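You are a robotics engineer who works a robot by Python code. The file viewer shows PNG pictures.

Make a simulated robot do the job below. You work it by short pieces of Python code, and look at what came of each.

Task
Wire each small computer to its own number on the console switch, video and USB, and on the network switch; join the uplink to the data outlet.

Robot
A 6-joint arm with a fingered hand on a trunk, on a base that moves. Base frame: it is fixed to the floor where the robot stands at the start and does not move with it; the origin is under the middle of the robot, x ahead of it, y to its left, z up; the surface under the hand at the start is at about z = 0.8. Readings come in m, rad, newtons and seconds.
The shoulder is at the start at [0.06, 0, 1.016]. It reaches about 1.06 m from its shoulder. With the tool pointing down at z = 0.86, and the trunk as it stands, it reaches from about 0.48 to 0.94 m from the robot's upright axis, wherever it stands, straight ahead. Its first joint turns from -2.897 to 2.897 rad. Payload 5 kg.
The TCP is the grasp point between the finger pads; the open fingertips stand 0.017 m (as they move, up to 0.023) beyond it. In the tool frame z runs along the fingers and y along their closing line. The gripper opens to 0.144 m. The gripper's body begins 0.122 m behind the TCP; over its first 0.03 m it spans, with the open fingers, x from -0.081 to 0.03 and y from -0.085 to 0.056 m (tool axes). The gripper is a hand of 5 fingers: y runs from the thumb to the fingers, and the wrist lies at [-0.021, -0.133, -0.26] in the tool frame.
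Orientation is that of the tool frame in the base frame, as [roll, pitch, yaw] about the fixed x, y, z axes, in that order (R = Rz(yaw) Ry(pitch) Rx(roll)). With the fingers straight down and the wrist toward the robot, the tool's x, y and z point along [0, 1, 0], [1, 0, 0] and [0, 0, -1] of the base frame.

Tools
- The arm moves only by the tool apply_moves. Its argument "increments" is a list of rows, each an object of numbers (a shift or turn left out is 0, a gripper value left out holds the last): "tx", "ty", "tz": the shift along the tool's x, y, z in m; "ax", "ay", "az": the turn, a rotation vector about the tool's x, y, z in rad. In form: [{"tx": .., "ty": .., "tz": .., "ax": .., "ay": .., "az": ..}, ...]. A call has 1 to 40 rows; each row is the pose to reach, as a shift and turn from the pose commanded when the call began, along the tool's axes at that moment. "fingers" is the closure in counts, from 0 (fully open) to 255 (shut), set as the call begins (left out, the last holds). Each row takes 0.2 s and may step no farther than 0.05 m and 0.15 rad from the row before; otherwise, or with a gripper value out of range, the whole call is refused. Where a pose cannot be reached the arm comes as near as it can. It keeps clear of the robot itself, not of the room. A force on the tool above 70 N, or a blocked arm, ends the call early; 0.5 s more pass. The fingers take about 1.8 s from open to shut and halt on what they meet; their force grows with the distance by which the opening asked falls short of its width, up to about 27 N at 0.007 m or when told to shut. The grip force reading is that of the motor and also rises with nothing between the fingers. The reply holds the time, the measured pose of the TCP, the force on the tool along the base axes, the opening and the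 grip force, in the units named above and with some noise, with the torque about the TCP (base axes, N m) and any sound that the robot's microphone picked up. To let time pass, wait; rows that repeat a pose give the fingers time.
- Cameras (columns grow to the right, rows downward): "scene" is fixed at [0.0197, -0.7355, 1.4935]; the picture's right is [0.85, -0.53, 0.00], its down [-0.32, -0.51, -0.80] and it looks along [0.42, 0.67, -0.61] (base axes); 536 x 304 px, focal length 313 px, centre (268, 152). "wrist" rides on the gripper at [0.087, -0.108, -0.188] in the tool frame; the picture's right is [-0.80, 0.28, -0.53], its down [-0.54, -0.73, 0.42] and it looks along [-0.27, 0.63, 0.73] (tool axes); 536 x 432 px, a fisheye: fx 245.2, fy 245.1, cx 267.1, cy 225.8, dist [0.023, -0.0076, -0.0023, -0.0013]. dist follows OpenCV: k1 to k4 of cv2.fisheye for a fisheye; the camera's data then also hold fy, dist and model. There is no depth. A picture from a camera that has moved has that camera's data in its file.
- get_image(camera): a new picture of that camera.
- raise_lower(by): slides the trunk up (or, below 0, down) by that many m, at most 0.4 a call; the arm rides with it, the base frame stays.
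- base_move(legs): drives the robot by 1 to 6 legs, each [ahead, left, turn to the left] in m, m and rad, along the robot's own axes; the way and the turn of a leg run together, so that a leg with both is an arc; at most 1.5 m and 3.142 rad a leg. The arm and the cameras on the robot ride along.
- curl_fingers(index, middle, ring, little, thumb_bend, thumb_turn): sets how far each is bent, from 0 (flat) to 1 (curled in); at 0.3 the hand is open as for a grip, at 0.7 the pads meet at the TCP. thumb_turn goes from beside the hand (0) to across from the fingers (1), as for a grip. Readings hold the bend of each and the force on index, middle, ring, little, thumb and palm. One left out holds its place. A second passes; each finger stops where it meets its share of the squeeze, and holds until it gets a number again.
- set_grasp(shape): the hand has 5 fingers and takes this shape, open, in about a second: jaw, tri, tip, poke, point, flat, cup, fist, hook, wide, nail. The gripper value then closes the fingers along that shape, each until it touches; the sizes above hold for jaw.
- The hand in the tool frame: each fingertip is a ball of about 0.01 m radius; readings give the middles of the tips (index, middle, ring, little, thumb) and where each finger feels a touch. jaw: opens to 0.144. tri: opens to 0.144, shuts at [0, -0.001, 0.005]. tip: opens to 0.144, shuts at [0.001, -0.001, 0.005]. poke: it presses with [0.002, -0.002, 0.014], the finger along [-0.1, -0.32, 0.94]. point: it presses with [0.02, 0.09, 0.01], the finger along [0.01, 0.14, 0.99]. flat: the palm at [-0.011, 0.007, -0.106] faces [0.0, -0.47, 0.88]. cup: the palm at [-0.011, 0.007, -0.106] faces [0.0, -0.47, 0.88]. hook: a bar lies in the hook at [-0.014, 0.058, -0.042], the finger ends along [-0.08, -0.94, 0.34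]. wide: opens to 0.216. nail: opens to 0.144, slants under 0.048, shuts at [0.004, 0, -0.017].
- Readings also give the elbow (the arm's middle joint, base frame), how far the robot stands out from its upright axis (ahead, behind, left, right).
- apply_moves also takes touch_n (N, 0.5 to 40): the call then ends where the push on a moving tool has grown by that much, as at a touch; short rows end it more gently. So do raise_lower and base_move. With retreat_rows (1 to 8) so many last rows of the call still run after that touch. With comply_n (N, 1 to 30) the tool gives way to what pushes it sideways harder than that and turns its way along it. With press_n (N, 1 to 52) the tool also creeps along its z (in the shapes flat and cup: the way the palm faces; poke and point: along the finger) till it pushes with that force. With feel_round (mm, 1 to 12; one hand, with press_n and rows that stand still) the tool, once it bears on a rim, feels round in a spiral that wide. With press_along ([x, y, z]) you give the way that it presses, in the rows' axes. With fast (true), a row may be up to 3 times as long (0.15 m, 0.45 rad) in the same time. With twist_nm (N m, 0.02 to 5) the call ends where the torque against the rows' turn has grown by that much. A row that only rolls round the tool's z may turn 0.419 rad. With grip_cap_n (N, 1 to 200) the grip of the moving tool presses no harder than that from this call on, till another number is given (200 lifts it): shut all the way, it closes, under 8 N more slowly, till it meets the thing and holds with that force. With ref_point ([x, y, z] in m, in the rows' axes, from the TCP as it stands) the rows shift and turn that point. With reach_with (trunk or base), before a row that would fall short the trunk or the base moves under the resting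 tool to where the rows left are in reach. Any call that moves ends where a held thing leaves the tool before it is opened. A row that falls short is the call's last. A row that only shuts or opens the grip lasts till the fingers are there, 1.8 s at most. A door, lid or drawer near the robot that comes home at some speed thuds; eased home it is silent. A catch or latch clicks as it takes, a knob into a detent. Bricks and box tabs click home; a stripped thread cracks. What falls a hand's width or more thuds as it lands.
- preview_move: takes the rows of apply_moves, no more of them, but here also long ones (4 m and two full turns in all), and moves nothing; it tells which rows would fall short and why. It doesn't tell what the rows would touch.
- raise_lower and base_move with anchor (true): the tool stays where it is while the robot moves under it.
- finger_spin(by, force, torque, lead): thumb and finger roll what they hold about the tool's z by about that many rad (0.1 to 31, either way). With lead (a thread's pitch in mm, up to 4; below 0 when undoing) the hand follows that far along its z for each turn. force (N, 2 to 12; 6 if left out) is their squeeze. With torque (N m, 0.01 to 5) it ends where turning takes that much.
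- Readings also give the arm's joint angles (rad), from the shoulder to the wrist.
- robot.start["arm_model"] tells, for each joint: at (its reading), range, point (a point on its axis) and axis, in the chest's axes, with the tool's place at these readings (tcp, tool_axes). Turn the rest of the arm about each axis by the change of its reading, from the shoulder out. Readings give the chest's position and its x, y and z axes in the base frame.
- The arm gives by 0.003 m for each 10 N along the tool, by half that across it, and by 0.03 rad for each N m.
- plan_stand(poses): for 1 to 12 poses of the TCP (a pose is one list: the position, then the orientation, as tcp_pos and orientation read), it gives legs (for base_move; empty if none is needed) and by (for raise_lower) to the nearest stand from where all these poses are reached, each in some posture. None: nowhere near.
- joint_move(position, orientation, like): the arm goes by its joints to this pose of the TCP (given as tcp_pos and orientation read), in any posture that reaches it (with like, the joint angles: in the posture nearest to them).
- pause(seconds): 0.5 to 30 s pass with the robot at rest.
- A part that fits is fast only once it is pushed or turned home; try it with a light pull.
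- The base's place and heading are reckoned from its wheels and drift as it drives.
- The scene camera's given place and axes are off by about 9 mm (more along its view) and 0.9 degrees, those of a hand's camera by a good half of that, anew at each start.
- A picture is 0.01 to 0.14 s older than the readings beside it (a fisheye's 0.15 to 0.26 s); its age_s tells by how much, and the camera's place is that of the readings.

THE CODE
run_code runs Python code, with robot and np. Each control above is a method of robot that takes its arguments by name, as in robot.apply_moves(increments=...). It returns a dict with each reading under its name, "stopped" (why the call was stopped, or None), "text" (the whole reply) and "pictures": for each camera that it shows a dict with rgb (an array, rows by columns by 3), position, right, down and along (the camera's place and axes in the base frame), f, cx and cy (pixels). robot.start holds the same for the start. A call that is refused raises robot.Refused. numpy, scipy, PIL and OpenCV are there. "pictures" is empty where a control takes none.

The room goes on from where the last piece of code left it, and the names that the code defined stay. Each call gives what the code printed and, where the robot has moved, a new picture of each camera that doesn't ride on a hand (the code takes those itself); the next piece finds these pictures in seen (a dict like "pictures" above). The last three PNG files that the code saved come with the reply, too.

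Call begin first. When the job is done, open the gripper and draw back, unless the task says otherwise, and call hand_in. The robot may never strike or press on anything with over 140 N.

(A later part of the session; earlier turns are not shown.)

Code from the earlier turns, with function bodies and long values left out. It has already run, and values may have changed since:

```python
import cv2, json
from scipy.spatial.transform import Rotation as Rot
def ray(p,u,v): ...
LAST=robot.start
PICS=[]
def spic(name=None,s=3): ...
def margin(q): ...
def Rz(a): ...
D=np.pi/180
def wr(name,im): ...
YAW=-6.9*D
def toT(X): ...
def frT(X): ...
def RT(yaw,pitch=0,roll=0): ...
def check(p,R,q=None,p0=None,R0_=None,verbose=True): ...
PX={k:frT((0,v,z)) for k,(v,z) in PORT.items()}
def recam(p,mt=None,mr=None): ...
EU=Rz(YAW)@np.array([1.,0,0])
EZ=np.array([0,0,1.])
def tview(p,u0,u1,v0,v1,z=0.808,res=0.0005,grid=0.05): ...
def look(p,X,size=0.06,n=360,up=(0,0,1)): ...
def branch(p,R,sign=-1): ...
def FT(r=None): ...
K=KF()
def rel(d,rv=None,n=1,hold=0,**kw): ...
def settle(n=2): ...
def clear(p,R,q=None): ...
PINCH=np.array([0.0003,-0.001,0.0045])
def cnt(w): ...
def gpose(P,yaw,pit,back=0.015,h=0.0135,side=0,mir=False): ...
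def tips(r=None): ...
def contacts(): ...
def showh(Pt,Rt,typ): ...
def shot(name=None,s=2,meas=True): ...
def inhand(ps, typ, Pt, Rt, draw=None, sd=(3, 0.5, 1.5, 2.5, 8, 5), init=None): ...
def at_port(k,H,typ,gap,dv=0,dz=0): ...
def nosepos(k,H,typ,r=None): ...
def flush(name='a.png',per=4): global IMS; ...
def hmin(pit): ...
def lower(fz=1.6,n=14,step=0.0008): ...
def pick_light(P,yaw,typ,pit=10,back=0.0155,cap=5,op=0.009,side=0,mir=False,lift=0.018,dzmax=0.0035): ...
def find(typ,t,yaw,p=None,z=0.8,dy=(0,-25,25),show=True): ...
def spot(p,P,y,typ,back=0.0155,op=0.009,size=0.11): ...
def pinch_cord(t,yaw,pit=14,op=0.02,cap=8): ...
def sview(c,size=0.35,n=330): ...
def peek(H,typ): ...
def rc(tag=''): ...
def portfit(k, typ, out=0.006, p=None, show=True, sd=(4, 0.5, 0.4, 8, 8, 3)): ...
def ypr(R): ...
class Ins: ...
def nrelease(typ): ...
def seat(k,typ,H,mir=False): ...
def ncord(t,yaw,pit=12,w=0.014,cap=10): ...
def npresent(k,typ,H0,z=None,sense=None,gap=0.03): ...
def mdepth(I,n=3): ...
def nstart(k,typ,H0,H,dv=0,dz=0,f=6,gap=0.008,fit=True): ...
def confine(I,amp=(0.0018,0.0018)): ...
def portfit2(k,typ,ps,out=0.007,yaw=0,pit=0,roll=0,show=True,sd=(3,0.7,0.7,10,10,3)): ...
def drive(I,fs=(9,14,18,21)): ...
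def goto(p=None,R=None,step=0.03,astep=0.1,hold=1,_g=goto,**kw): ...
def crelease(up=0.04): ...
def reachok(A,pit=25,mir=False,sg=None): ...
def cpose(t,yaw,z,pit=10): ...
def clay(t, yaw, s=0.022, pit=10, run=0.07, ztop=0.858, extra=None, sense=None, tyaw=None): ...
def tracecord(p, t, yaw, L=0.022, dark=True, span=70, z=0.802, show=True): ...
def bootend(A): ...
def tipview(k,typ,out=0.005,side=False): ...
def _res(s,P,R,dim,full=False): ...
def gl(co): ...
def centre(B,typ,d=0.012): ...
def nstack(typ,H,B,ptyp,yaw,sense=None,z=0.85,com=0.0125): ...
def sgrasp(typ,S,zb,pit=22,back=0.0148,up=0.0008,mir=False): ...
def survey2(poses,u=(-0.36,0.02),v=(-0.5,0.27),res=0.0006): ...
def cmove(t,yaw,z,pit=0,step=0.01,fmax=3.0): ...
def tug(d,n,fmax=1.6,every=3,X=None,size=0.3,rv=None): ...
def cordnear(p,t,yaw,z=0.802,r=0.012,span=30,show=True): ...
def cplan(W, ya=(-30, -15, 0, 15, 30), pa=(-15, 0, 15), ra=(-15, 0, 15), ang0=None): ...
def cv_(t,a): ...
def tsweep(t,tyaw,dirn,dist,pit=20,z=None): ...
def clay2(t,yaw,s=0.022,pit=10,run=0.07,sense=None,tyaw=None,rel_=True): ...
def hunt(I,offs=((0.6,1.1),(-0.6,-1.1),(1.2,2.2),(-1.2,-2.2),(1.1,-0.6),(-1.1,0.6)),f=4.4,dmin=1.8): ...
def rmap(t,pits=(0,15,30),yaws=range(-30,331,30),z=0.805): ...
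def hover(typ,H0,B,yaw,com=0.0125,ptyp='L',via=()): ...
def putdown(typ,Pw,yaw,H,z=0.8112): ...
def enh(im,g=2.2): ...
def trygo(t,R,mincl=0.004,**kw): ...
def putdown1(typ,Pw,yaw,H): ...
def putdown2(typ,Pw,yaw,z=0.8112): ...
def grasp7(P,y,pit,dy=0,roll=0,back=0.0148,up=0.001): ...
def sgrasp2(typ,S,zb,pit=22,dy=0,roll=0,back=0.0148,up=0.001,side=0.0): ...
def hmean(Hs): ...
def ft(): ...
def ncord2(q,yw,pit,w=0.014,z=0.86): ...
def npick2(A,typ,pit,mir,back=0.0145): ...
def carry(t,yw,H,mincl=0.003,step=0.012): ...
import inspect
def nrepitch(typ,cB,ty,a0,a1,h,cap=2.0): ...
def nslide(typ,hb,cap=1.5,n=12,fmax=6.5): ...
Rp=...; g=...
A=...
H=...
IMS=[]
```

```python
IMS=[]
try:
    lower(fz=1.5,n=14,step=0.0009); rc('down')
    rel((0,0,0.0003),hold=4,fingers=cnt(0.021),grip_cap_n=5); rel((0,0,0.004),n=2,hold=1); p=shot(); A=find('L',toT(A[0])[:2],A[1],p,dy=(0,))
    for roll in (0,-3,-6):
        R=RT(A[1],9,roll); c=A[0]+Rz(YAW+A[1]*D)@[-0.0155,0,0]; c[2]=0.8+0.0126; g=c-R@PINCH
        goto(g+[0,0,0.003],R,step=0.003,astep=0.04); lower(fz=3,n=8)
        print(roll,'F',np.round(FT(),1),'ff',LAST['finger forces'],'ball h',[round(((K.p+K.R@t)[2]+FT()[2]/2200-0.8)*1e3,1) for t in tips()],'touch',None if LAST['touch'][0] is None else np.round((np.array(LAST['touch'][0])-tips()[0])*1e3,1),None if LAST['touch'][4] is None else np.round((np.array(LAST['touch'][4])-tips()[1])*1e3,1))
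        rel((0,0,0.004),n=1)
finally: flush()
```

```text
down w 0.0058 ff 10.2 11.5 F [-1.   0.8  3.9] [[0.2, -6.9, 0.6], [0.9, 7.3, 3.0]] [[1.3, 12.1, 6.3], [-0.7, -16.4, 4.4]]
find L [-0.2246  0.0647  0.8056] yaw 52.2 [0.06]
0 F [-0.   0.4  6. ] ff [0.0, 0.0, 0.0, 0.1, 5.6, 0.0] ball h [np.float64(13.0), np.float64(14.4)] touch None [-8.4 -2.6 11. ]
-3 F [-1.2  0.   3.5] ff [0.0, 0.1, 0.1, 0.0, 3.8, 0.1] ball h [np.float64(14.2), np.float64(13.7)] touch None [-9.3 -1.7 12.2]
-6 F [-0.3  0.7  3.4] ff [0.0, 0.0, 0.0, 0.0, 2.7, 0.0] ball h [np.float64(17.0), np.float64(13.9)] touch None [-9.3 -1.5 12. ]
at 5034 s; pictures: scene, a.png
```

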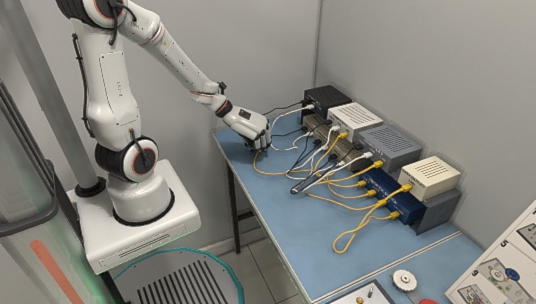

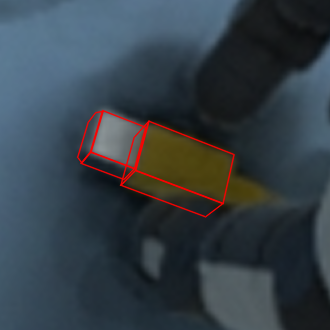

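```python
IMS=[]
try:
    rel((0,0,0.012),n=2)
    H0=pick_light(*A,'L',pit=9,back=0.0155,cap=5,op=0.009,lift=0.014); rc()
    carry((-0.215,0.02,0.822),20,H0,step=0.008); rc(); sview((-0.24,-0.04,0.81),0.3)
    carry((-0.205,-0.035,0.822),-10,H0,step=0.008); rc(); settle(1); sview((-0.24,-0.05,0.81),0.3)
    p=shot(); H=inhand([p],'L',*H0,IMS,sd=(1.5,0.5,1.5,3,6,3)); showh(*H,'L'); wr('t.png',enh(tview(p,-0.36,-0.08,-0.2,0.08,z=0.803,res=0.0005)))
finally: flush()
```

```text
picked dz 0.7 zt 0.8180 f 4.2 w 0.0064 ff 5.7 5.5 [[1.9, 6.4, 6.8], [0.2, -8.9, 7.0]]
 w 0.0064 ff 5.7 5.5 F [ 0.2 -0.1 -0.3] [[1.2, -7.7, 0.1], [-0.1, 8.3, 2.2]] [[0.7, 14.1, 6.7], [0.3, -17.2, 4.8]]
 w 0.0064 ff 5.5 5.4 F [-0.7 -0.5 -0.1] [[0.4, -8.0, 0.9], [-0.3, 8.1, 1.6]] [[0.7, 14.1, 6.7], [0.3, -17.2, 4.8]]
 w 0.0064 ff 5.5 5.5 F [ 0.6 -0.5  0. ] [[0.1, -8.0, 0.6], [-0.6, 9.1, 2.2]] [[0.7, 14.1, 6.7], [0.3, -17.2, 4.8]]
  nose [25.6 -1.4 17.3] roll 1.2 yaw 0.9 pitch 10.1 contacts in plug [[-13.7, -7.1, 5.4], [-14.8, 7.2, 5.4]]
at 5053 s; pictures: scene, t.png, a.png
```

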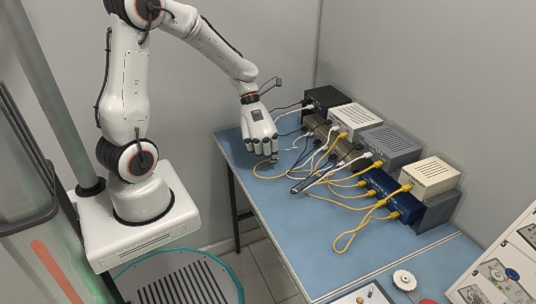

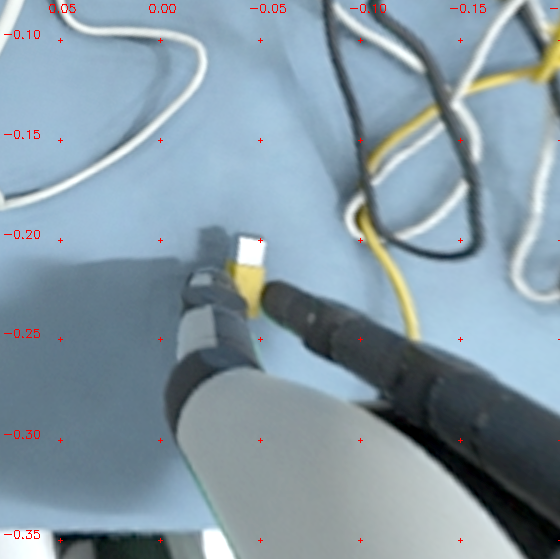

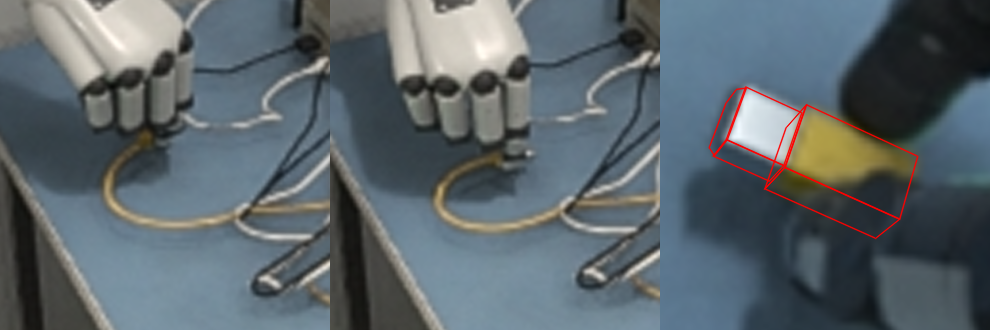

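```python
IMS=[]
try:
    for t in ((-0.19,-0.015,0.855),(-0.165,-0.005,0.89),(-0.12,0.01,0.925)):
        carry(t,0,H,step=0.008); settle(1); rc(); p=shot(); H1=inhand([p],'L',*H,IMS,sd=(1.5,0.5,1.5,3,10,3)); showh(*H1,'L')
        dp=np.linalg.norm(Rot.from_matrix(H1[1]@H[1].T).as_rotvec())/D
        if dp>9 or np.linalg.norm(H1[0]-H[0])>0.003: print('moved',dp); break
    sview((-0.15,-0.03,0.87),0.4)
finally: flush()
```

```text
w 0.0064 ff 5.5 5.4 F [-0.3 -0.  -0.2] [[0.5, -8.4, 0.9], [0.2, 9.2, 3.0]] [[0.7, 14.1, 6.7], [0.3, -17.2, 4.8]]
  nose [25.6 -1.6 17.1] roll 0.8 yaw 1.4 pitch 12.1 contacts in plug [[-15.0, -6.1, 4.9], [-14.8, 7.6, 4.5]]
 w 0.0064 ff 5.5 5.4 F [-0.7  0.6  0.2] [[-0.2, -8.1, 0.2], [-0.3, 8.8, 2.6]] [[0.7, 14.1, 6.7], [0.3, -17.2, 4.8]]
  nose [25.5 -1.5 17.2] roll 0.6 yaw 1.9 pitch 11.9 contacts in plug [[-14.3, -7.0, 5.6], [-14.7, 7.0, 4.6]]
 w 0.0064 ff 5.5 5.3 F [-0.2  0.2 -0.2] [[-0.1, -7.8, 0.3], [-0.9, 9.0, 2.8]] [[0.7, 14.1, 6.7], [0.3, -17.2, 4.8]]
  nose [25.6 -1.6 16.8] roll -0.6 yaw 2.1 pitch 12.1 contacts in plug [[-14.4, -7.0, 4.7], [-15.1, 6.8, 4.6]]
at 5064 s; pictures: scene, a.png
```

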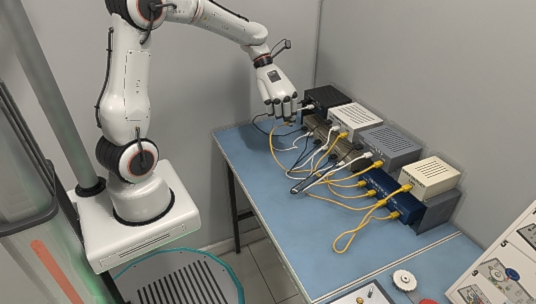

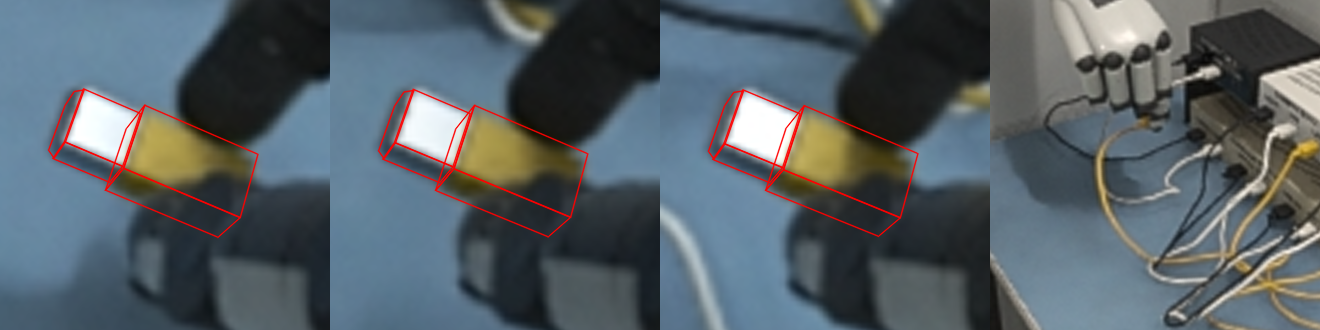

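```python
IMS=[]
try:
    H=H1; g,Rp=at_port('C1L',H,'L',0.025,0,0); check(g,Rp); goto(g,Rp,step=0.008,astep=0.05); settle(1); rc()
    p=shot(); H1=inhand([p],'L',*H,IMS,sd=(1.5,0.5,1.5,3,6,3)); showh(*H1,'L'); H=hmean([H,H1])
    g,Rp=at_port('C1L',H,'L',0.005,0,0); goto(g,Rp,step=0.005,astep=0.05); settle(1); goto(g,Rp); rc()
    p=shot(); H1=inhand([p],'L',*H,IMS,sd=(1.0,0.5,1.0,3,4,3)); showh(*H1,'L'); IMS[-1]=enh(IMS[-1])
    im=look(p,PX['C1L']-EU*0.005,0.05,330); IMS.append(enh(im)); print(np.round(nosepos('C1L',H1,'L'),1))
finally: flush()
```

```text
q [-0.3   0.43  0.    1.55 -1.16  1.63  1.83] margin 0.78 jump 0.05 err 0.0000 {'table': 0.125, 'dev': 0.043, 'wall': 0.035, 'back': 0.107}
 w 0.0064 ff 5.5 5.3 F [ 0.5  0.3 -0.1] [[-0.3, -8.7, 0.6], [0.2, 9.1, 2.0]] [[0.7, 14.1, 6.7], [0.3, -17.2, 4.8]]
  nose [25.9 -2.  16. ] roll -1.0 yaw 2.6 pitch 11.0 contacts in plug [[-14.4, -7.1, 3.8], [-15.4, 7.4, 3.8]]
 w 0.0064 ff 5.6 5.3 F [0.  0.6 0.1] [[0.9, -8.5, 0.5], [-0.7, 9.6, 2.0]] [[0.7, 14.1, 6.7], [0.3, -17.2, 4.8]]
  nose [25.8 -2.  16.2] roll -0.4 yaw 2.5 pitch 11.2 contacts in plug [[-14.4, -7.0, 4.1], [-13.8, 6.9, 4.7]]
[-5.2  0.2 -0.2]
at 5072 s; pictures: scene, a.png
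```

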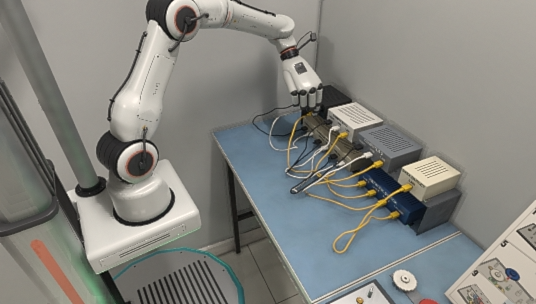

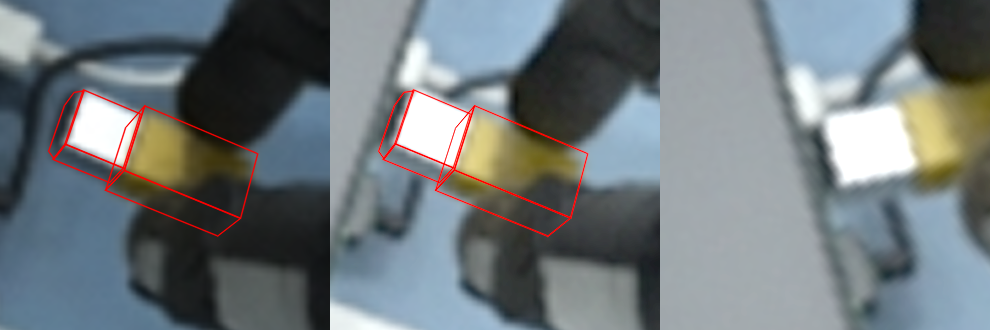

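```python
IMS=[]
try:
    ps=PICS[-5:]; Hn=H1; ray_=Hn[0]-np.array([0.087,-0.108,-0.188]); ray_/=np.linalg.norm(ray_); H=(Hn[0]+ray_*0.001,Hn[1]); showh(*H,'L')
    I=Ins('C1L','L',H,0,0); I.x[0]=-0.003; I.go(hold=1); I.x[0]=-0.001; I.go(); I.say()
    for i in range(11):
        I.x[0]+=0.001; I.comply(); I.go(); I.say()
        if -I.f[0]>2.3 or abs(I.f[2])>2: break
    peek(H,'L'); IMS[-1]=enh(IMS[-1]); rc(); print('nose',np.round(nosepos('C1L',H,'L'),1))
    H1=inhand([PICS[-1]],'L',*H,IMS,sd=(1.0,0.5,1.0,3,6,3)); showh(*H1,'L'); IMS[-1]=enh(IMS[-1]); sview(toT(PX['C1L'])+[-0.015,0,0.0],0.1)
finally: flush()
```

```text
nose [25.5 -1.5 17. ] roll -0.4 yaw 2.5 pitch 11.2 contacts in plug [[-14.3, -6.5, 5.0], [-13.7, 7.4, 5.6]]
 x [-1.  0.  0.] a [0. 0. 0.] F [-0.1 -0.1  0.1] d -1.0 ff 5.6 5.3
 x [0. 0. 0.] a [0. 0. 0.] F [-0.4 -0.3 -0.2] d -0.2 ff 5.7 5.2
 x [1. 0. 0.] a [0. 0. 0.] F [-0.5 -0.4  0.1] d 0.8 ff 5.8 5.1
 x [2. 0. 0.] a [0. 0. 0.] F [-1.8 -0.5 -0. ] d 1.2 ff 5.6 5.1
 x [3. 0. 0.] a [0. 0. 0.] F [-2.7 -0.8  0.3] d 1.8 ff 5.4 5.1
 w 0.0063 ff 5.5 5.0 F [-2.1  0.1  0.2] [[-0.5, -7.9, 0.0], [-0.4, 7.4, 3.3]] [[0.7, 14.1, 6.7], [0.4, -15.4, 5.3]]
nose [ 2.8  1.1 -0.1]
  nose [25.  -1.9 16.1] roll -0.1 yaw 3.1 pitch 9.3 contacts in plug [[-14.4, -6.7, 5.2], [-13.5, 7.5, 3.4]]
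at 5077 s; pictures: scene, a.png
```

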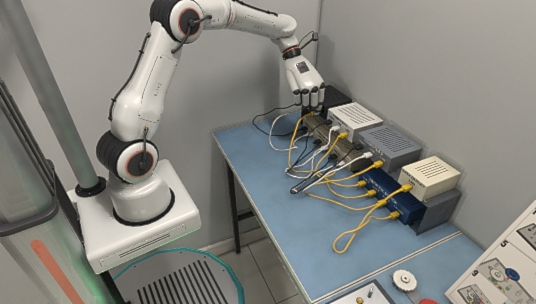

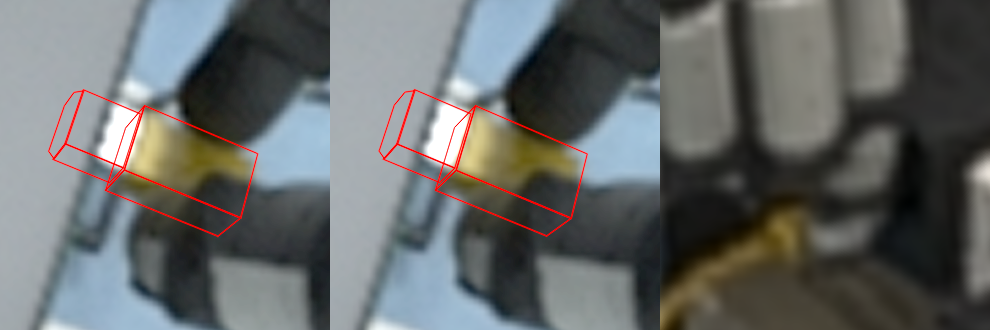

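```python
IMS=[]
try:
    for dv,dz in ((-0.8,0),(-1.6,0),(-0.9,0.7),(-0.9,-0.7)):
        I.x[1:]=np.array([dv,dz])/1e3; I.go(hold=3); I.say()
        if -I.f[0]<0.9: break
    for i in range(6):
        if -I.f[0]>2.3: break
        I.x[0]+=0.001; I.comply(); I.go(); I.say()
    peek(H,'L'); IMS[-1]=enh(IMS[-1]); rc(); print('nose',np.round(nosepos('C1L',H,'L'),1))
finally: flush()
```

```text
x [ 3.  -0.8  0. ] a [0. 0. 0.] F [-1.4  0.1 -0. ] d 2.4 ff 5.1 5.1
 x [ 3.  -1.6  0. ] a [0. 0. 0.] F [-1.7  0.7 -0.3] d 2.2 ff 4.9 5.4
 x [ 3.  -0.9  0.7] a [0. 0. 0.] F [-1.   0.5 -0.6] d 2.6 ff 4.8 5.1
 x [ 3.  -0.9 -0.7] a [0. 0. 0.] F [-2.2  0.7  0.4] d 2.0 ff 5.1 5.5
 x [ 4.  -0.7 -0.7] a [0. 0. 0.] F [-2.7  0.5  0.5] d 2.8 ff 5.2 5.6
 w 0.0063 ff 5.1 5.5 F [-2.7  0.5  0.2] [[0.0, -8.4, 1.5], [-0.4, 10.1, 2.1]] [[0.7, 14.2, 6.3], [0.0, -17.5, 5.6]]
nose [ 3.3 -1.7 -0.6]
at 5081 s; pictures: scene, a.png
```

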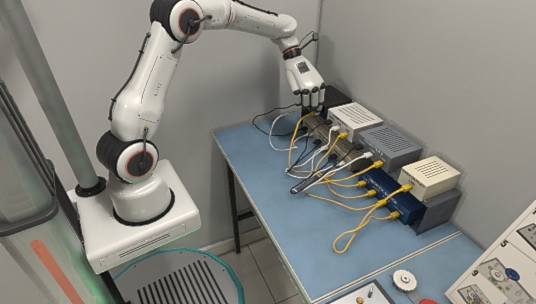

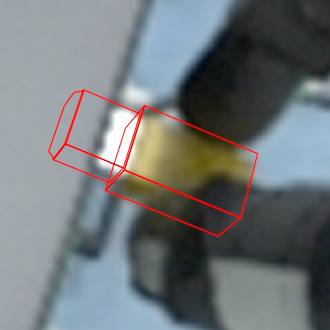

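```python
IMS=[]
def lpoke(I,dv,dz,xs=(1.2,2.4,3.6,4.8),fm=1.9):
    I.x[0]=-0.0012; I.go(hold=1); I.x[1:]=np.array([dv,dz])/1e3; I.go(hold=2); f0=I.f.copy(); out=[]
    for x in xs:
        I.x[0]=x/1e3; f=I.go(hold=3); out.append(np.round(f,1).tolist())
        if -f[0]>fm: break
    print('poke',dv,dz,'f0',np.round(f0,1),out,'nose',np.round(nosepos(I.k,I.H,I.typ),1)); return x>=xs[-1] and -f[0]<fm
try:
    ok=False
    for dv,dz in ((-0.4,1.3),(-0.6,-1.3),(-1.7,0.2),(0.9,0.3)):
        ok=lpoke(I,dv,dz)
        if ok: break
    print(ok); peek(H,'L'); IMS[-1]=enh(IMS[-1]); rc()
finally: flush()
```

```text
STOP stopped in row 4: the held thing left the tool; the commanded pose is now the measured one

HEARD ['heard: thud']
Traceback (most recent call last):
  File "code463", line 11, in <module>
    ok=lpoke(I,dv,dz)
  File "code463", line 5, in lpoke
    I.x[0]=x/1e3; f=I.go(hold=3); out.append(np.round(f,1).tolist())
                    ~~~~^^^^^^^^
  File "code161", line 7, in go
    if contacts() is None: raise RuntimeError('lost')
                           ^^^^^^^^^^^^^^^^^^^^^^^^^^
RuntimeError: lost
at 5084 s; pictures: scene
```

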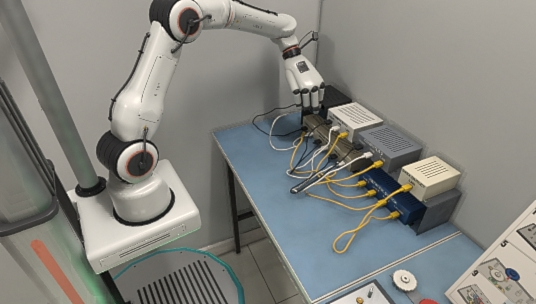

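```python
IMS=[]
try:
    print(np.round(I.x*1e3,1)); rc()
    rel((-0.03,0,0.02),n=3,fingers=cnt(0.024),grip_cap_n=5); assert trygo((-0.2,-0.04,0.96),RT(0,20)); settle(1); p=shot()
    wr('t.png',enh(tview(p,-0.33,0.03,-0.22,0.2,res=0.0006))); wr('w.png',cv2.resize(p['rgb'],None,fx=2,fy=2,interpolation=cv2.INTER_CUBIC))
    s=spic(); wr('s.png',cv2.resize(s['rgb'][80:250,220:420],None,fx=5,fy=5,interpolation=cv2.INTER_CUBIC))
finally: flush()
```

```text
[ 1.2 -0.4  1.3]
 w 0.0002 ff 0.0 0.0 F [0.3 0.1 0.1] None [[1.9, 9.3, 6.0], [-0.2, -11.0, 4.4]]
at 5089 s; pictures: scene, t.png, w.png, s.png
```

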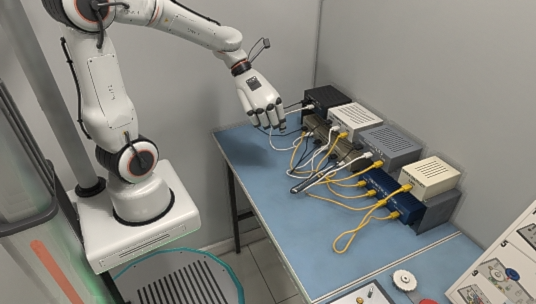

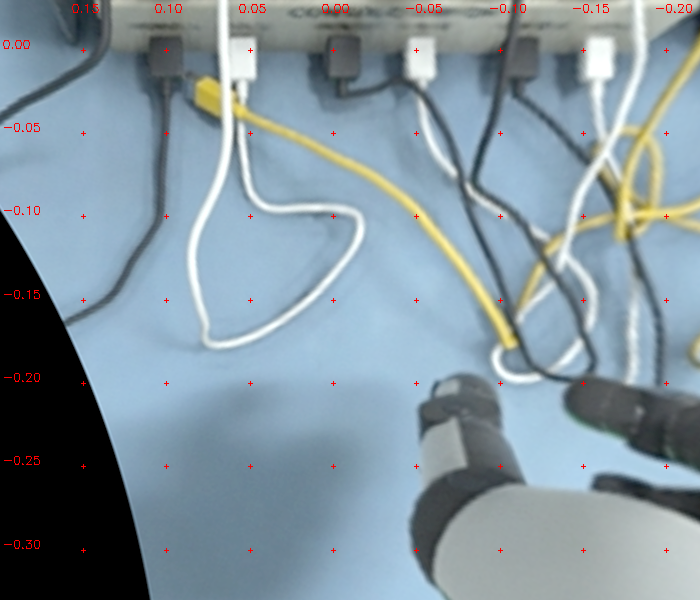

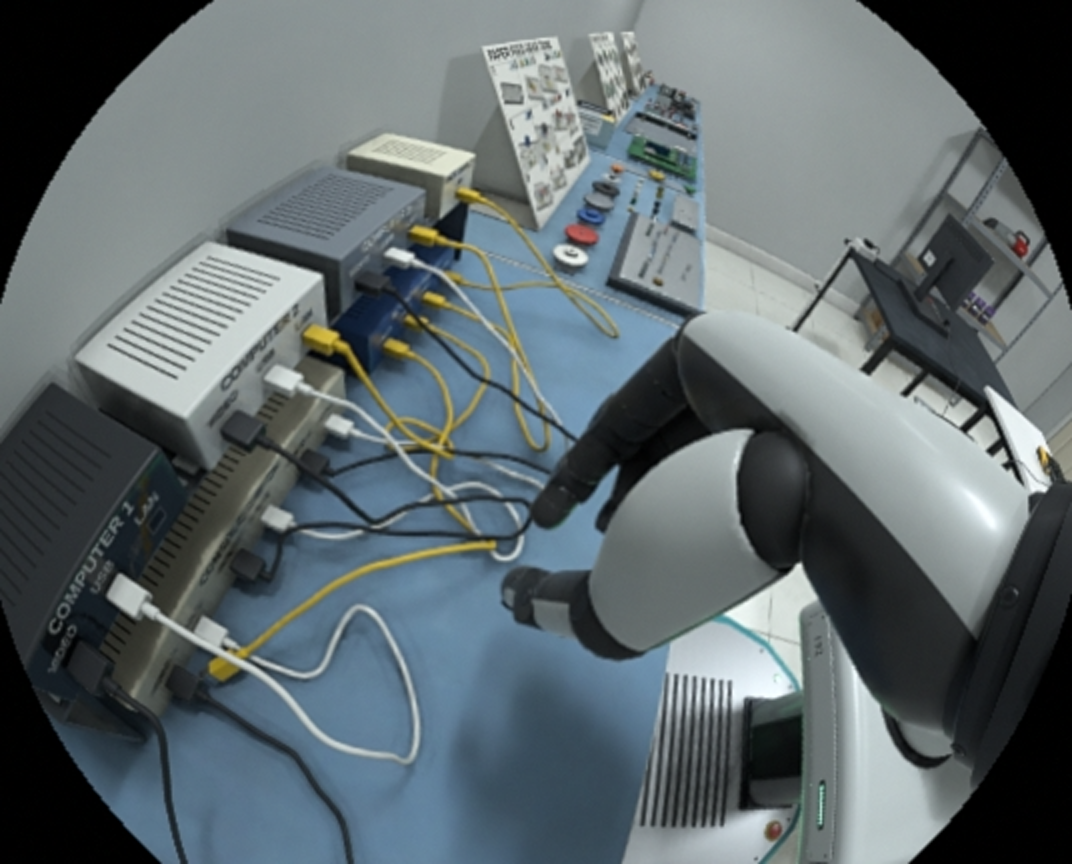

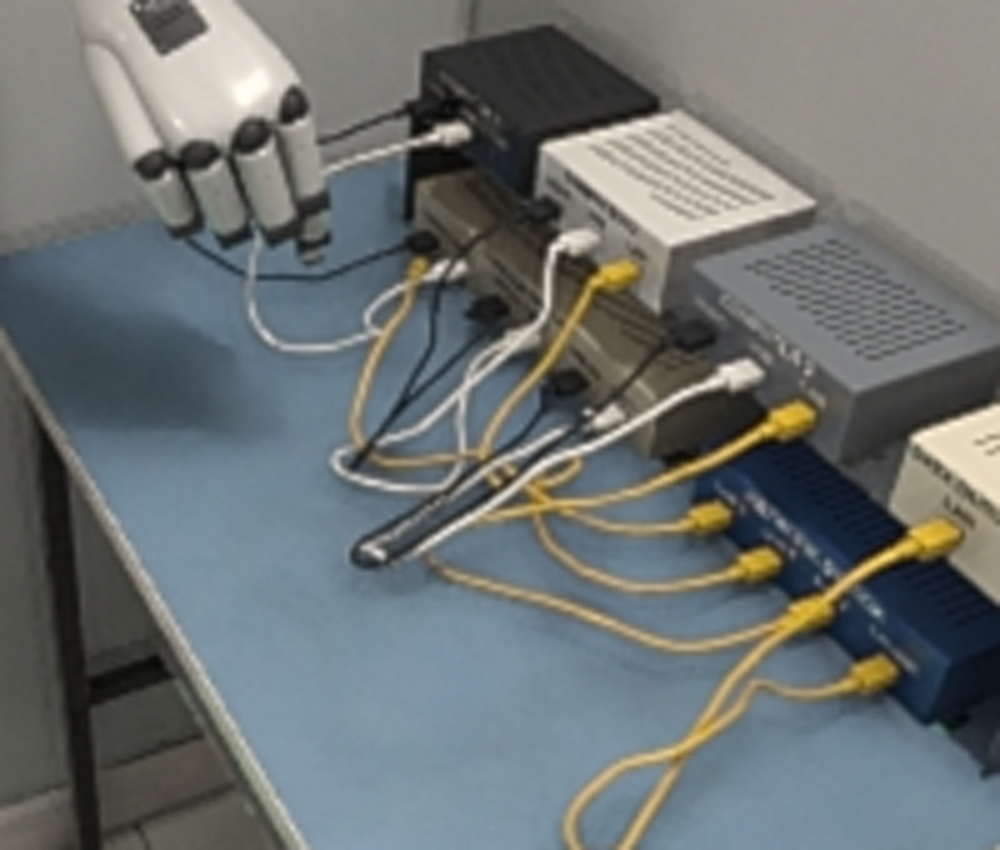

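```python
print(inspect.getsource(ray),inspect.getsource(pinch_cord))
def poly(pts,n=30):
    pts=np.array(pts,float); return np.concatenate([np.linspace(pts[i],pts[i+1],n) for i in range(len(pts)-1)])
pr=recam(p); sc=poly([(418,265),(411,295),(392,330),(372,365),(359,405),(356,440),(365,457)])/5+[220,80]-0.4
for w in ((222,668),(250,645),(300,602),(350,573),(400,557),(450,548),(490,545)):
    d1=ray(pr,w[0]/2-0.25,w[1]/2-0.25); o1=np.array(pr['position']); best=None
    for s_ in sc:
        d2=ray(s,*s_); o2=np.array(s['position']); t=np.linalg.lstsq(np.c_[d1,-d2],o2-o1,rcond=None)[0]; a=o1+d1*t[0]; e=np.linalg.norm(a-o2-d2*t[1])
        if best is None or e<best[0]: best=(e,toT(a))
    print(w,round(best[0]*1e3,1),best[1])
```

```text
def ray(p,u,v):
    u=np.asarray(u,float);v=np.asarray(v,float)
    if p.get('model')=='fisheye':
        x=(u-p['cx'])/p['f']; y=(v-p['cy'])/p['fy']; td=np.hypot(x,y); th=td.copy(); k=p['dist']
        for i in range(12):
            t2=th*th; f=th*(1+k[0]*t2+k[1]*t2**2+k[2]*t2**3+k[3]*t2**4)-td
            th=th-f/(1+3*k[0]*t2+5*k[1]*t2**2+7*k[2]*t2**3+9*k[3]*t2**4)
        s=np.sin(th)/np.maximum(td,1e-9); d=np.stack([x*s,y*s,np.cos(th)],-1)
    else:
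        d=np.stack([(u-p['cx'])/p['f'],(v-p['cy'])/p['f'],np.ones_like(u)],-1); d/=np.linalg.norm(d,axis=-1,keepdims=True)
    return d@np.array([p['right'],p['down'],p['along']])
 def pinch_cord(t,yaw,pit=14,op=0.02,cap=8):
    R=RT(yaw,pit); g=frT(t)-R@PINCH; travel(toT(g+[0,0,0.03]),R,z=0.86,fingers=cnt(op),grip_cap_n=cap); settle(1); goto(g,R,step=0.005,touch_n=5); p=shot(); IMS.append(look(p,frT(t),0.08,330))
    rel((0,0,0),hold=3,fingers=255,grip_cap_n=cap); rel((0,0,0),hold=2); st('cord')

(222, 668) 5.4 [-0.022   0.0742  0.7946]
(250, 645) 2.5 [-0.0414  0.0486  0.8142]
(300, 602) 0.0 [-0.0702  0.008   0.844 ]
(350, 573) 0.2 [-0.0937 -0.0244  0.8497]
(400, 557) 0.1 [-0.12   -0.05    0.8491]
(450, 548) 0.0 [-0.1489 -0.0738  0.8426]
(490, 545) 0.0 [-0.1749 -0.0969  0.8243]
at 5089 s; pictures: none, as the robot has not moved
```

```python
IMS=[]
try:
    X=frT((-0.082,-0.008,0.847)); R=RT(35,22); g=X-R@PINCH
    q,m,j,e,cl=check(g+[0,0,0.05],R); assert m>0.05 and min(cl['dev'],cl['wall'])>0.005
    goto(g+[0,0,0.05]-EU*0.015,R,step=0.015,astep=0.07,fingers=cnt(0.026),grip_cap_n=8); goto(g+[0,0,0.02],R,step=0.008); settle(1); p2=shot(); rc()
    IMS.append(enh(look(p2,X,0.1,330))); sview(toT(X),0.15)
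    q_,hd=cordnear(p2,(-0.082,-0.008),53,z=0.847,r=0.012)
finally: flush()
```

```text
q [-0.16  0.08  0.    2.18 -1.23  0.66  2.04] margin 0.36 jump 0.06 err 0.0000 {'table': 0.087, 'dev': 0.053, 'wall': 0.106, 'back': 0.186}
 w 0.0301 ff 0.1 0.0 F [-0.3  0.1  0.2] None [[-0.7, 23.3, 4.9], [-0.3, -25.2, 3.8]]
cord at [-0.0837 -0.007 ] heading 59 score 53
at 5096 s; pictures: scene, a.png
```

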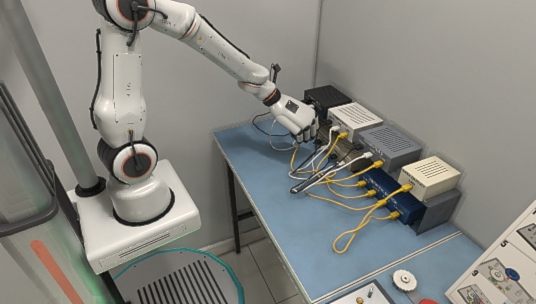

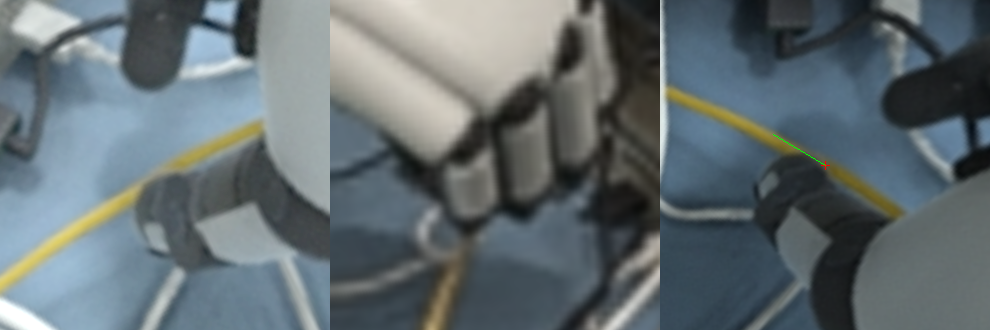

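```python
IMS=[]
try:
    X=frT((-0.0828,-0.0075,0.845)); R=RT(46,20); g=X-R@PINCH
    goto(g+[0,0,0.015],R,step=0.006,astep=0.05); goto(g,R,step=0.005,touch_n=3); rc()
    rel((0,0,0),hold=5,fingers=255,grip_cap_n=8); rc('shut'); IMS.append(enh(look(shot(),X,0.1,330)))
    rel((-0.008,-0.012,0.006),n=3,hold=1); rc(); p2=shot(); IMS.append(enh(look(p2,X,0.1,330))); IMS.append(enh(look(p2,frT((-0.045,0.05,0.82)),0.14,330)))
finally: flush()
```

```text
w 0.0298 ff 0.1 0.0 F [-0.5  0.2  0.7] None [[-0.4, 22.3, 5.4], [-0.3, -25.2, 3.8]]
shut w 0.0 ff 0.0 0.0 F [-0.4 -0.4  0.6] None [[1.9, 5.2, 6.4], [1.1, -11.6, 4.7]]
 w 0.0 ff 0.0 0.0 F [ 0.2  0.4 -0.8] None [[3.2, 3.8, 4.5], [1.1, -11.6, 4.7]]
at 5106 s; pictures: scene, a.png
```

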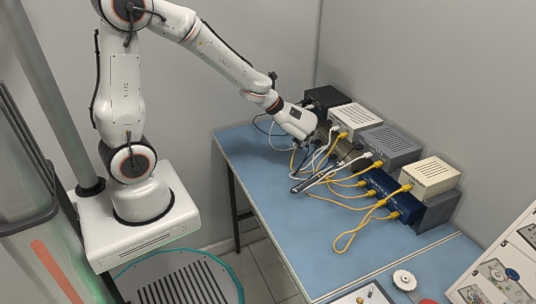

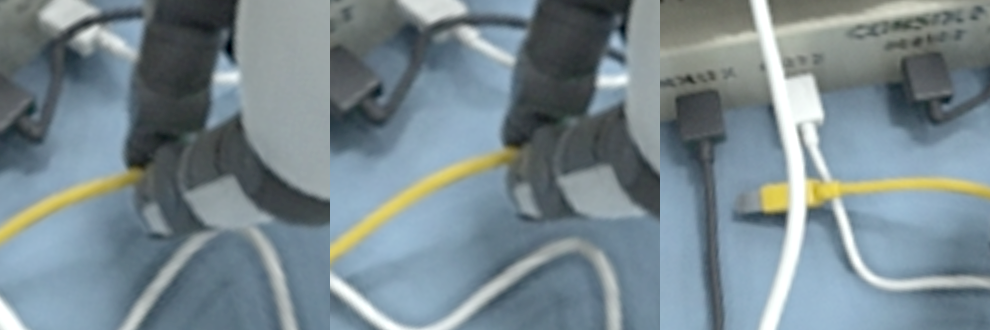

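```python
IMS=[]
def tmove(t,yaw,pit,fmax=2.5,step=0.008):
    R=RT(yaw,pit); g=frT(t)-R@PINCH; q,m,j,e,cl=check(g,R,verbose=False); assert m>0.03 and j<0.4 and min(cl['dev'],cl['wall'])>0.003,(q,m,j,cl)
    r=goto(g,R,step=step,astep=0.06,hold=2,touch_n=fmax); print('tmove',toT(K.p+K.R@PINCH),np.round(FT(),1),round(m,2)); return not r['stopped']
try:
    assert tmove((-0.12,-0.035,0.87),40,12); IMS.append(enh(look(shot(),frT((-0.08,0.02,0.83)),0.2,330))); sview((-0.13,-0.03,0.84),0.3)
    assert tmove((-0.19,-0.045,0.875),22,2); IMS.append(enh(look(shot(),frT((-0.12,-0.01,0.83)),0.2,330))); sview((-0.17,-0.03,0.84),0.3)
finally: flush()
```

```text
tmove [-0.1201 -0.0351  0.8699] [-0.2 -0.5  0.2] 0.31
tmove [-0.1898 -0.0447  0.8755] [-0.2  0.  -0.2] 0.34
at 5112 s; pictures: scene, a.png
```

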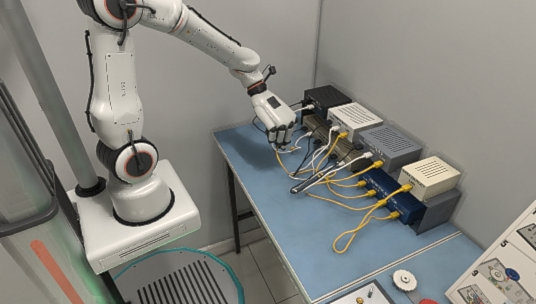

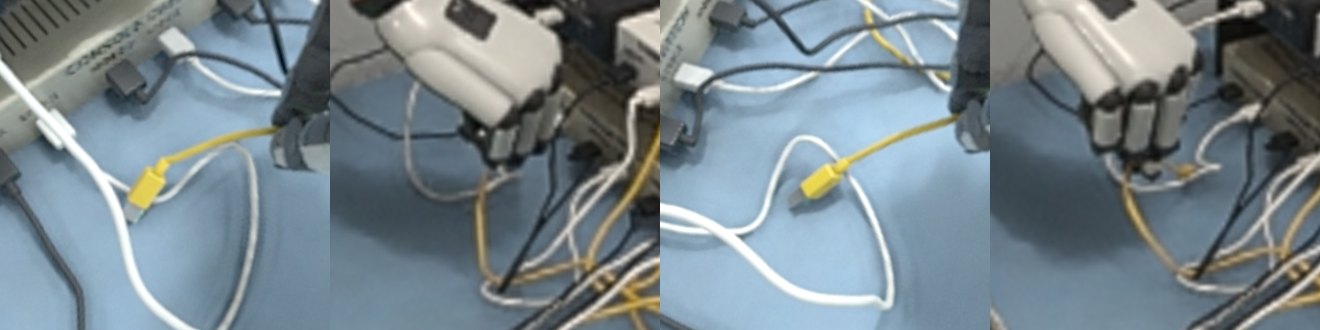

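```python
IMS=[]
try:
    assert tmove((-0.25,-0.055,0.855),10,-8); IMS.append(enh(look(shot(),frT((-0.18,-0.02,0.82)),0.16,330)))
    assert tmove((-0.262,-0.058,0.835),8,-8,step=0.005); IMS.append(enh(look(shot(),frT((-0.19,-0.02,0.81)),0.16,330)))
    assert tmove((-0.282,-0.062,0.8175),8,-6,step=0.005); IMS.append(enh(look(shot(),frT((-0.2,-0.025,0.81)),0.16,330)))
    rel((0,0,0),hold=4,fingers=cnt(0.02)); rel((0,0,0.04),n=4); rel((0.03,0.01,0.0),n=3); settle(1); p=shot()
    IMS.append(enh(tview(p,-0.33,-0.11,-0.13,0.09,res=0.22/330*0.9999))); sview((-0.22,-0.04,0.81),0.25)
finally: flush(per=5)
```

```text
tmove [-0.2499 -0.0548  0.8544] [-0.2  0.2  0.4] 0.39
tmove [-0.2618 -0.0577  0.8355] [ 0.2  0.2 -0.6] 0.37
tmove [-0.2816 -0.0619  0.817 ] [-0.   0.1 -0.5] 0.28
at 5127 s; pictures: scene, a.png
```

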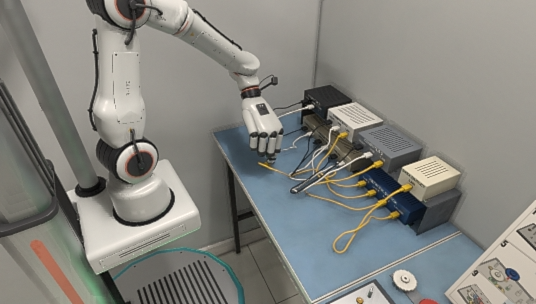

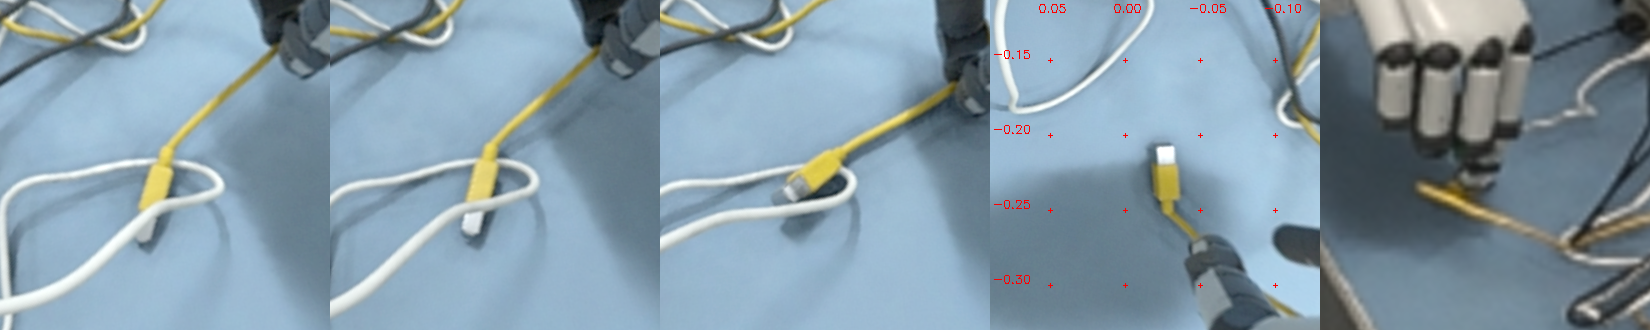

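```python
IMS=[]
try:
    A=find('L',(-0.22,-0.027),0,p); find('Ls',(-0.22,-0.027),0,p); IMS.append(enh(look(p,A[0]-EU*0.008,0.06,330)))
    for pit in (10,20,35):
        Rp=RT(0,pit); g=PX['C2U']-EU*0.0285+EZ*0.011-Rp@PINCH; qq=branch(g,Rp,1); print(pit,np.round(qq,2),round(margin(qq),2),clear(g,Rp,qq))
    g,Rp=gpose(A[0],A[1],9,back=0.014,h=hmin(9)); qq=branch(g,Rp,1); print(np.round(qq,2),round(margin(qq),2))
finally: flush()
```

```text
find L [-0.2189 -0.0272  0.8056] yaw 4.4 [0.11]
find Ls [-0.2182 -0.0273  0.807 ] yaw 3.3 [0.22]
10 [-0.09  0.4   0.    1.58 -1.14  1.47  1.68] 0.92 {'table': np.float64(0.133), 'dev': np.float64(0.018), 'wall': np.float64(0.155), 'back': np.float64(0.08)}
20 [-0.1   0.3   0.    1.76 -1.18  1.27  1.97] 0.8 {'table': np.float64(0.133), 'dev': np.float64(0.02), 'wall': np.float64(0.157), 'back': np.float64(0.116)}
35 [-0.13  0.2   0.    1.99 -1.38  1.06  2.46] 0.54 {'table': np.float64(0.133), 'dev': np.float64(0.019), 'wall': np.float64(0.164), 'back': np.float64(0.152)}
[-0.36  0.16  0.    2.29 -1.11  1.19  2.24] 0.28
at 5127 s; pictures: a.png
```

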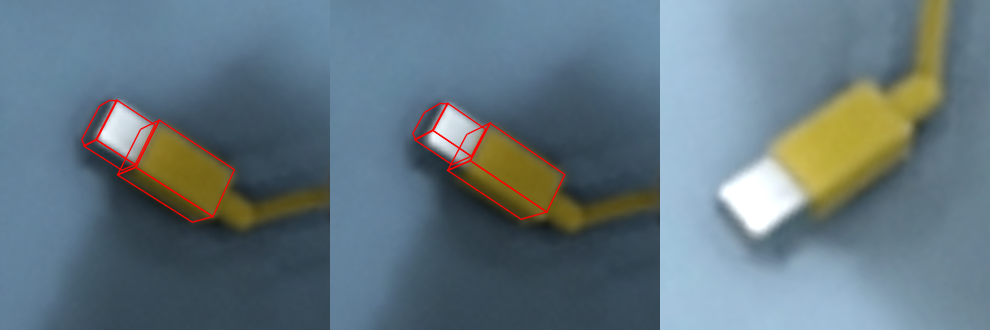

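```python
IMS=[]
try:
    H0=pick_light(*A,'L',pit=9,back=0.0155,cap=5,op=0.009,lift=0.014); rc()
    p=shot(); H=inhand([p],'L',*H0,IMS,sd=(1.5,0.5,1.0,3,6,3)); showh(*H,'L')
    ct=np.array(contacts())-tips(); assert max(ct[:,2])<0.0042,'shallow'
    carry((-0.19,-0.035,0.87),0,H,step=0.008); rc()
    carry((-0.14,-0.055,0.94),0,H,step=0.008); rc(); sview((-0.15,-0.08,0.87),0.35)
    carry((-0.06,-0.09,0.958),0,H,step=0.008); settle(1); rc(); sview((-0.12,-0.08,0.89),0.35)
    p=shot(); H1=inhand([p],'L',*H,IMS,sd=(1.5,0.5,0.7,3,8,3)); showh(*H1,'L'); portfit('C2U','U',out=0.0005,p=p,sd=(1,2,1,1,1,1))
finally: flush(per=5)
```

```text
picked dz 1.2 zt 0.8185 f 6.0 w 0.0038 ff 6.8 6.6 [[0.3, 6.1, 7.2], [-0.9, -8.2, 7.3]]
 w 0.0038 ff 6.8 6.6 F [ 0.3 -0.4 -0.7] [[-1.6, -6.8, 1.7], [-0.2, 8.5, 2.0]] [[1.9, 12.9, 5.5], [-0.7, -16.7, 5.3]]
  nose [24.4 -1.8 16.5] roll -2.4 yaw 1.7 pitch 9.9 contacts in plug [[-12.7, -7.4, 5.1], [-15.1, 6.7, 6.1]]
 w 0.0038 ff 6.8 6.6 F [-0.5  0.7  0.1] [[-1.8, -6.8, 1.1], [-0.4, 8.4, 3.0]] [[1.9, 12.9, 5.5], [-0.7, -16.7, 5.3]]
 w 0.0038 ff 6.7 6.5 F [ 0.  -0.2 -0.4] [[-2.1, -6.4, 1.1], [-0.7, 8.6, 2.8]] [[1.9, 12.9, 5.5], [-0.7, -16.7, 5.3]]
 w 0.0038 ff 6.8 6.6 F [ 0.6 -0.6 -2. ] [[-0.6, -7.6, 2.0], [0.0, 8.8, 2.2]] [[1.9, 12.9, 5.5], [-0.7, -16.7, 5.3]]
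  nose [24.1 -1.9 16.9] roll -3.6 yaw 3.0 pitch 11.7 contacts in plug [[-12.7, -7.3, 4.3], [-13.9, 7.1, 3.5]]
portfit C2U gap -0.3 [-0.1  0.7] ypr [ 2.1  1.  -0.9] [np.float64(0.312)]
at 5149 s; pictures: scene, a.png
```

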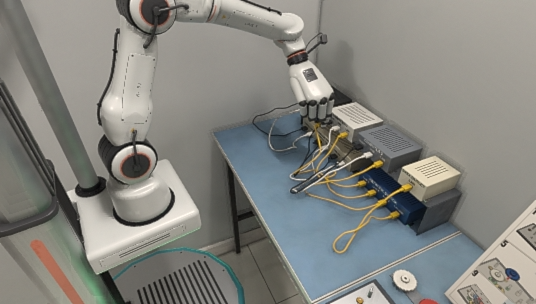

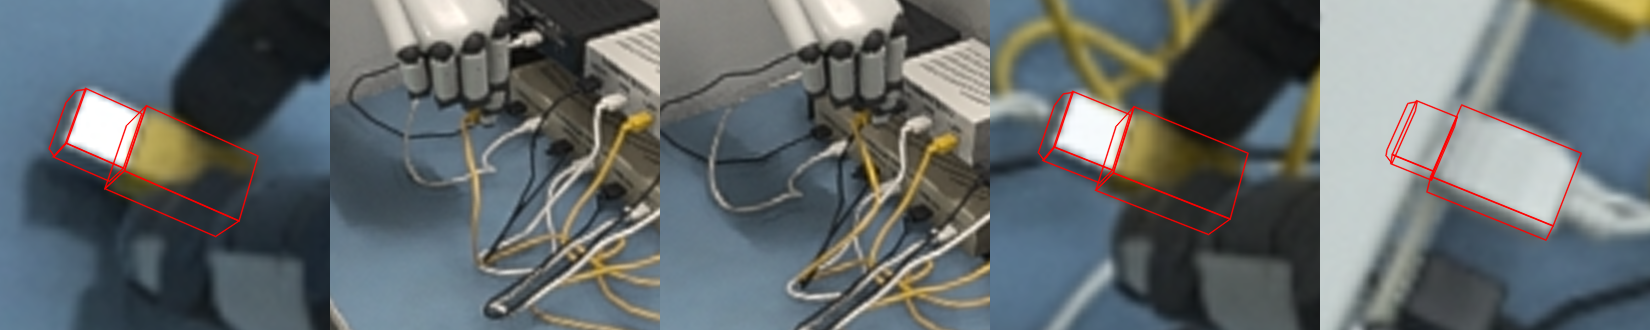

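```python
IMS=[]
try:
    rel((0,0,0),hold=4); rc()
    s=spic(); wr('s.png',cv2.resize(s['rgb'][100:220,260:380],None,fx=8,fy=8,interpolation=cv2.INTER_CUBIC))
finally: flush()
```

```text
w 0.0038 ff 6.8 6.5 F [-0.  0.  0.] [[-1.3, -7.0, 1.4], [-0.4, 9.1, 2.6]] [[1.9, 12.9, 5.5], [-0.7, -16.7, 5.3]]
at 5150 s; pictures: scene, s.png
```

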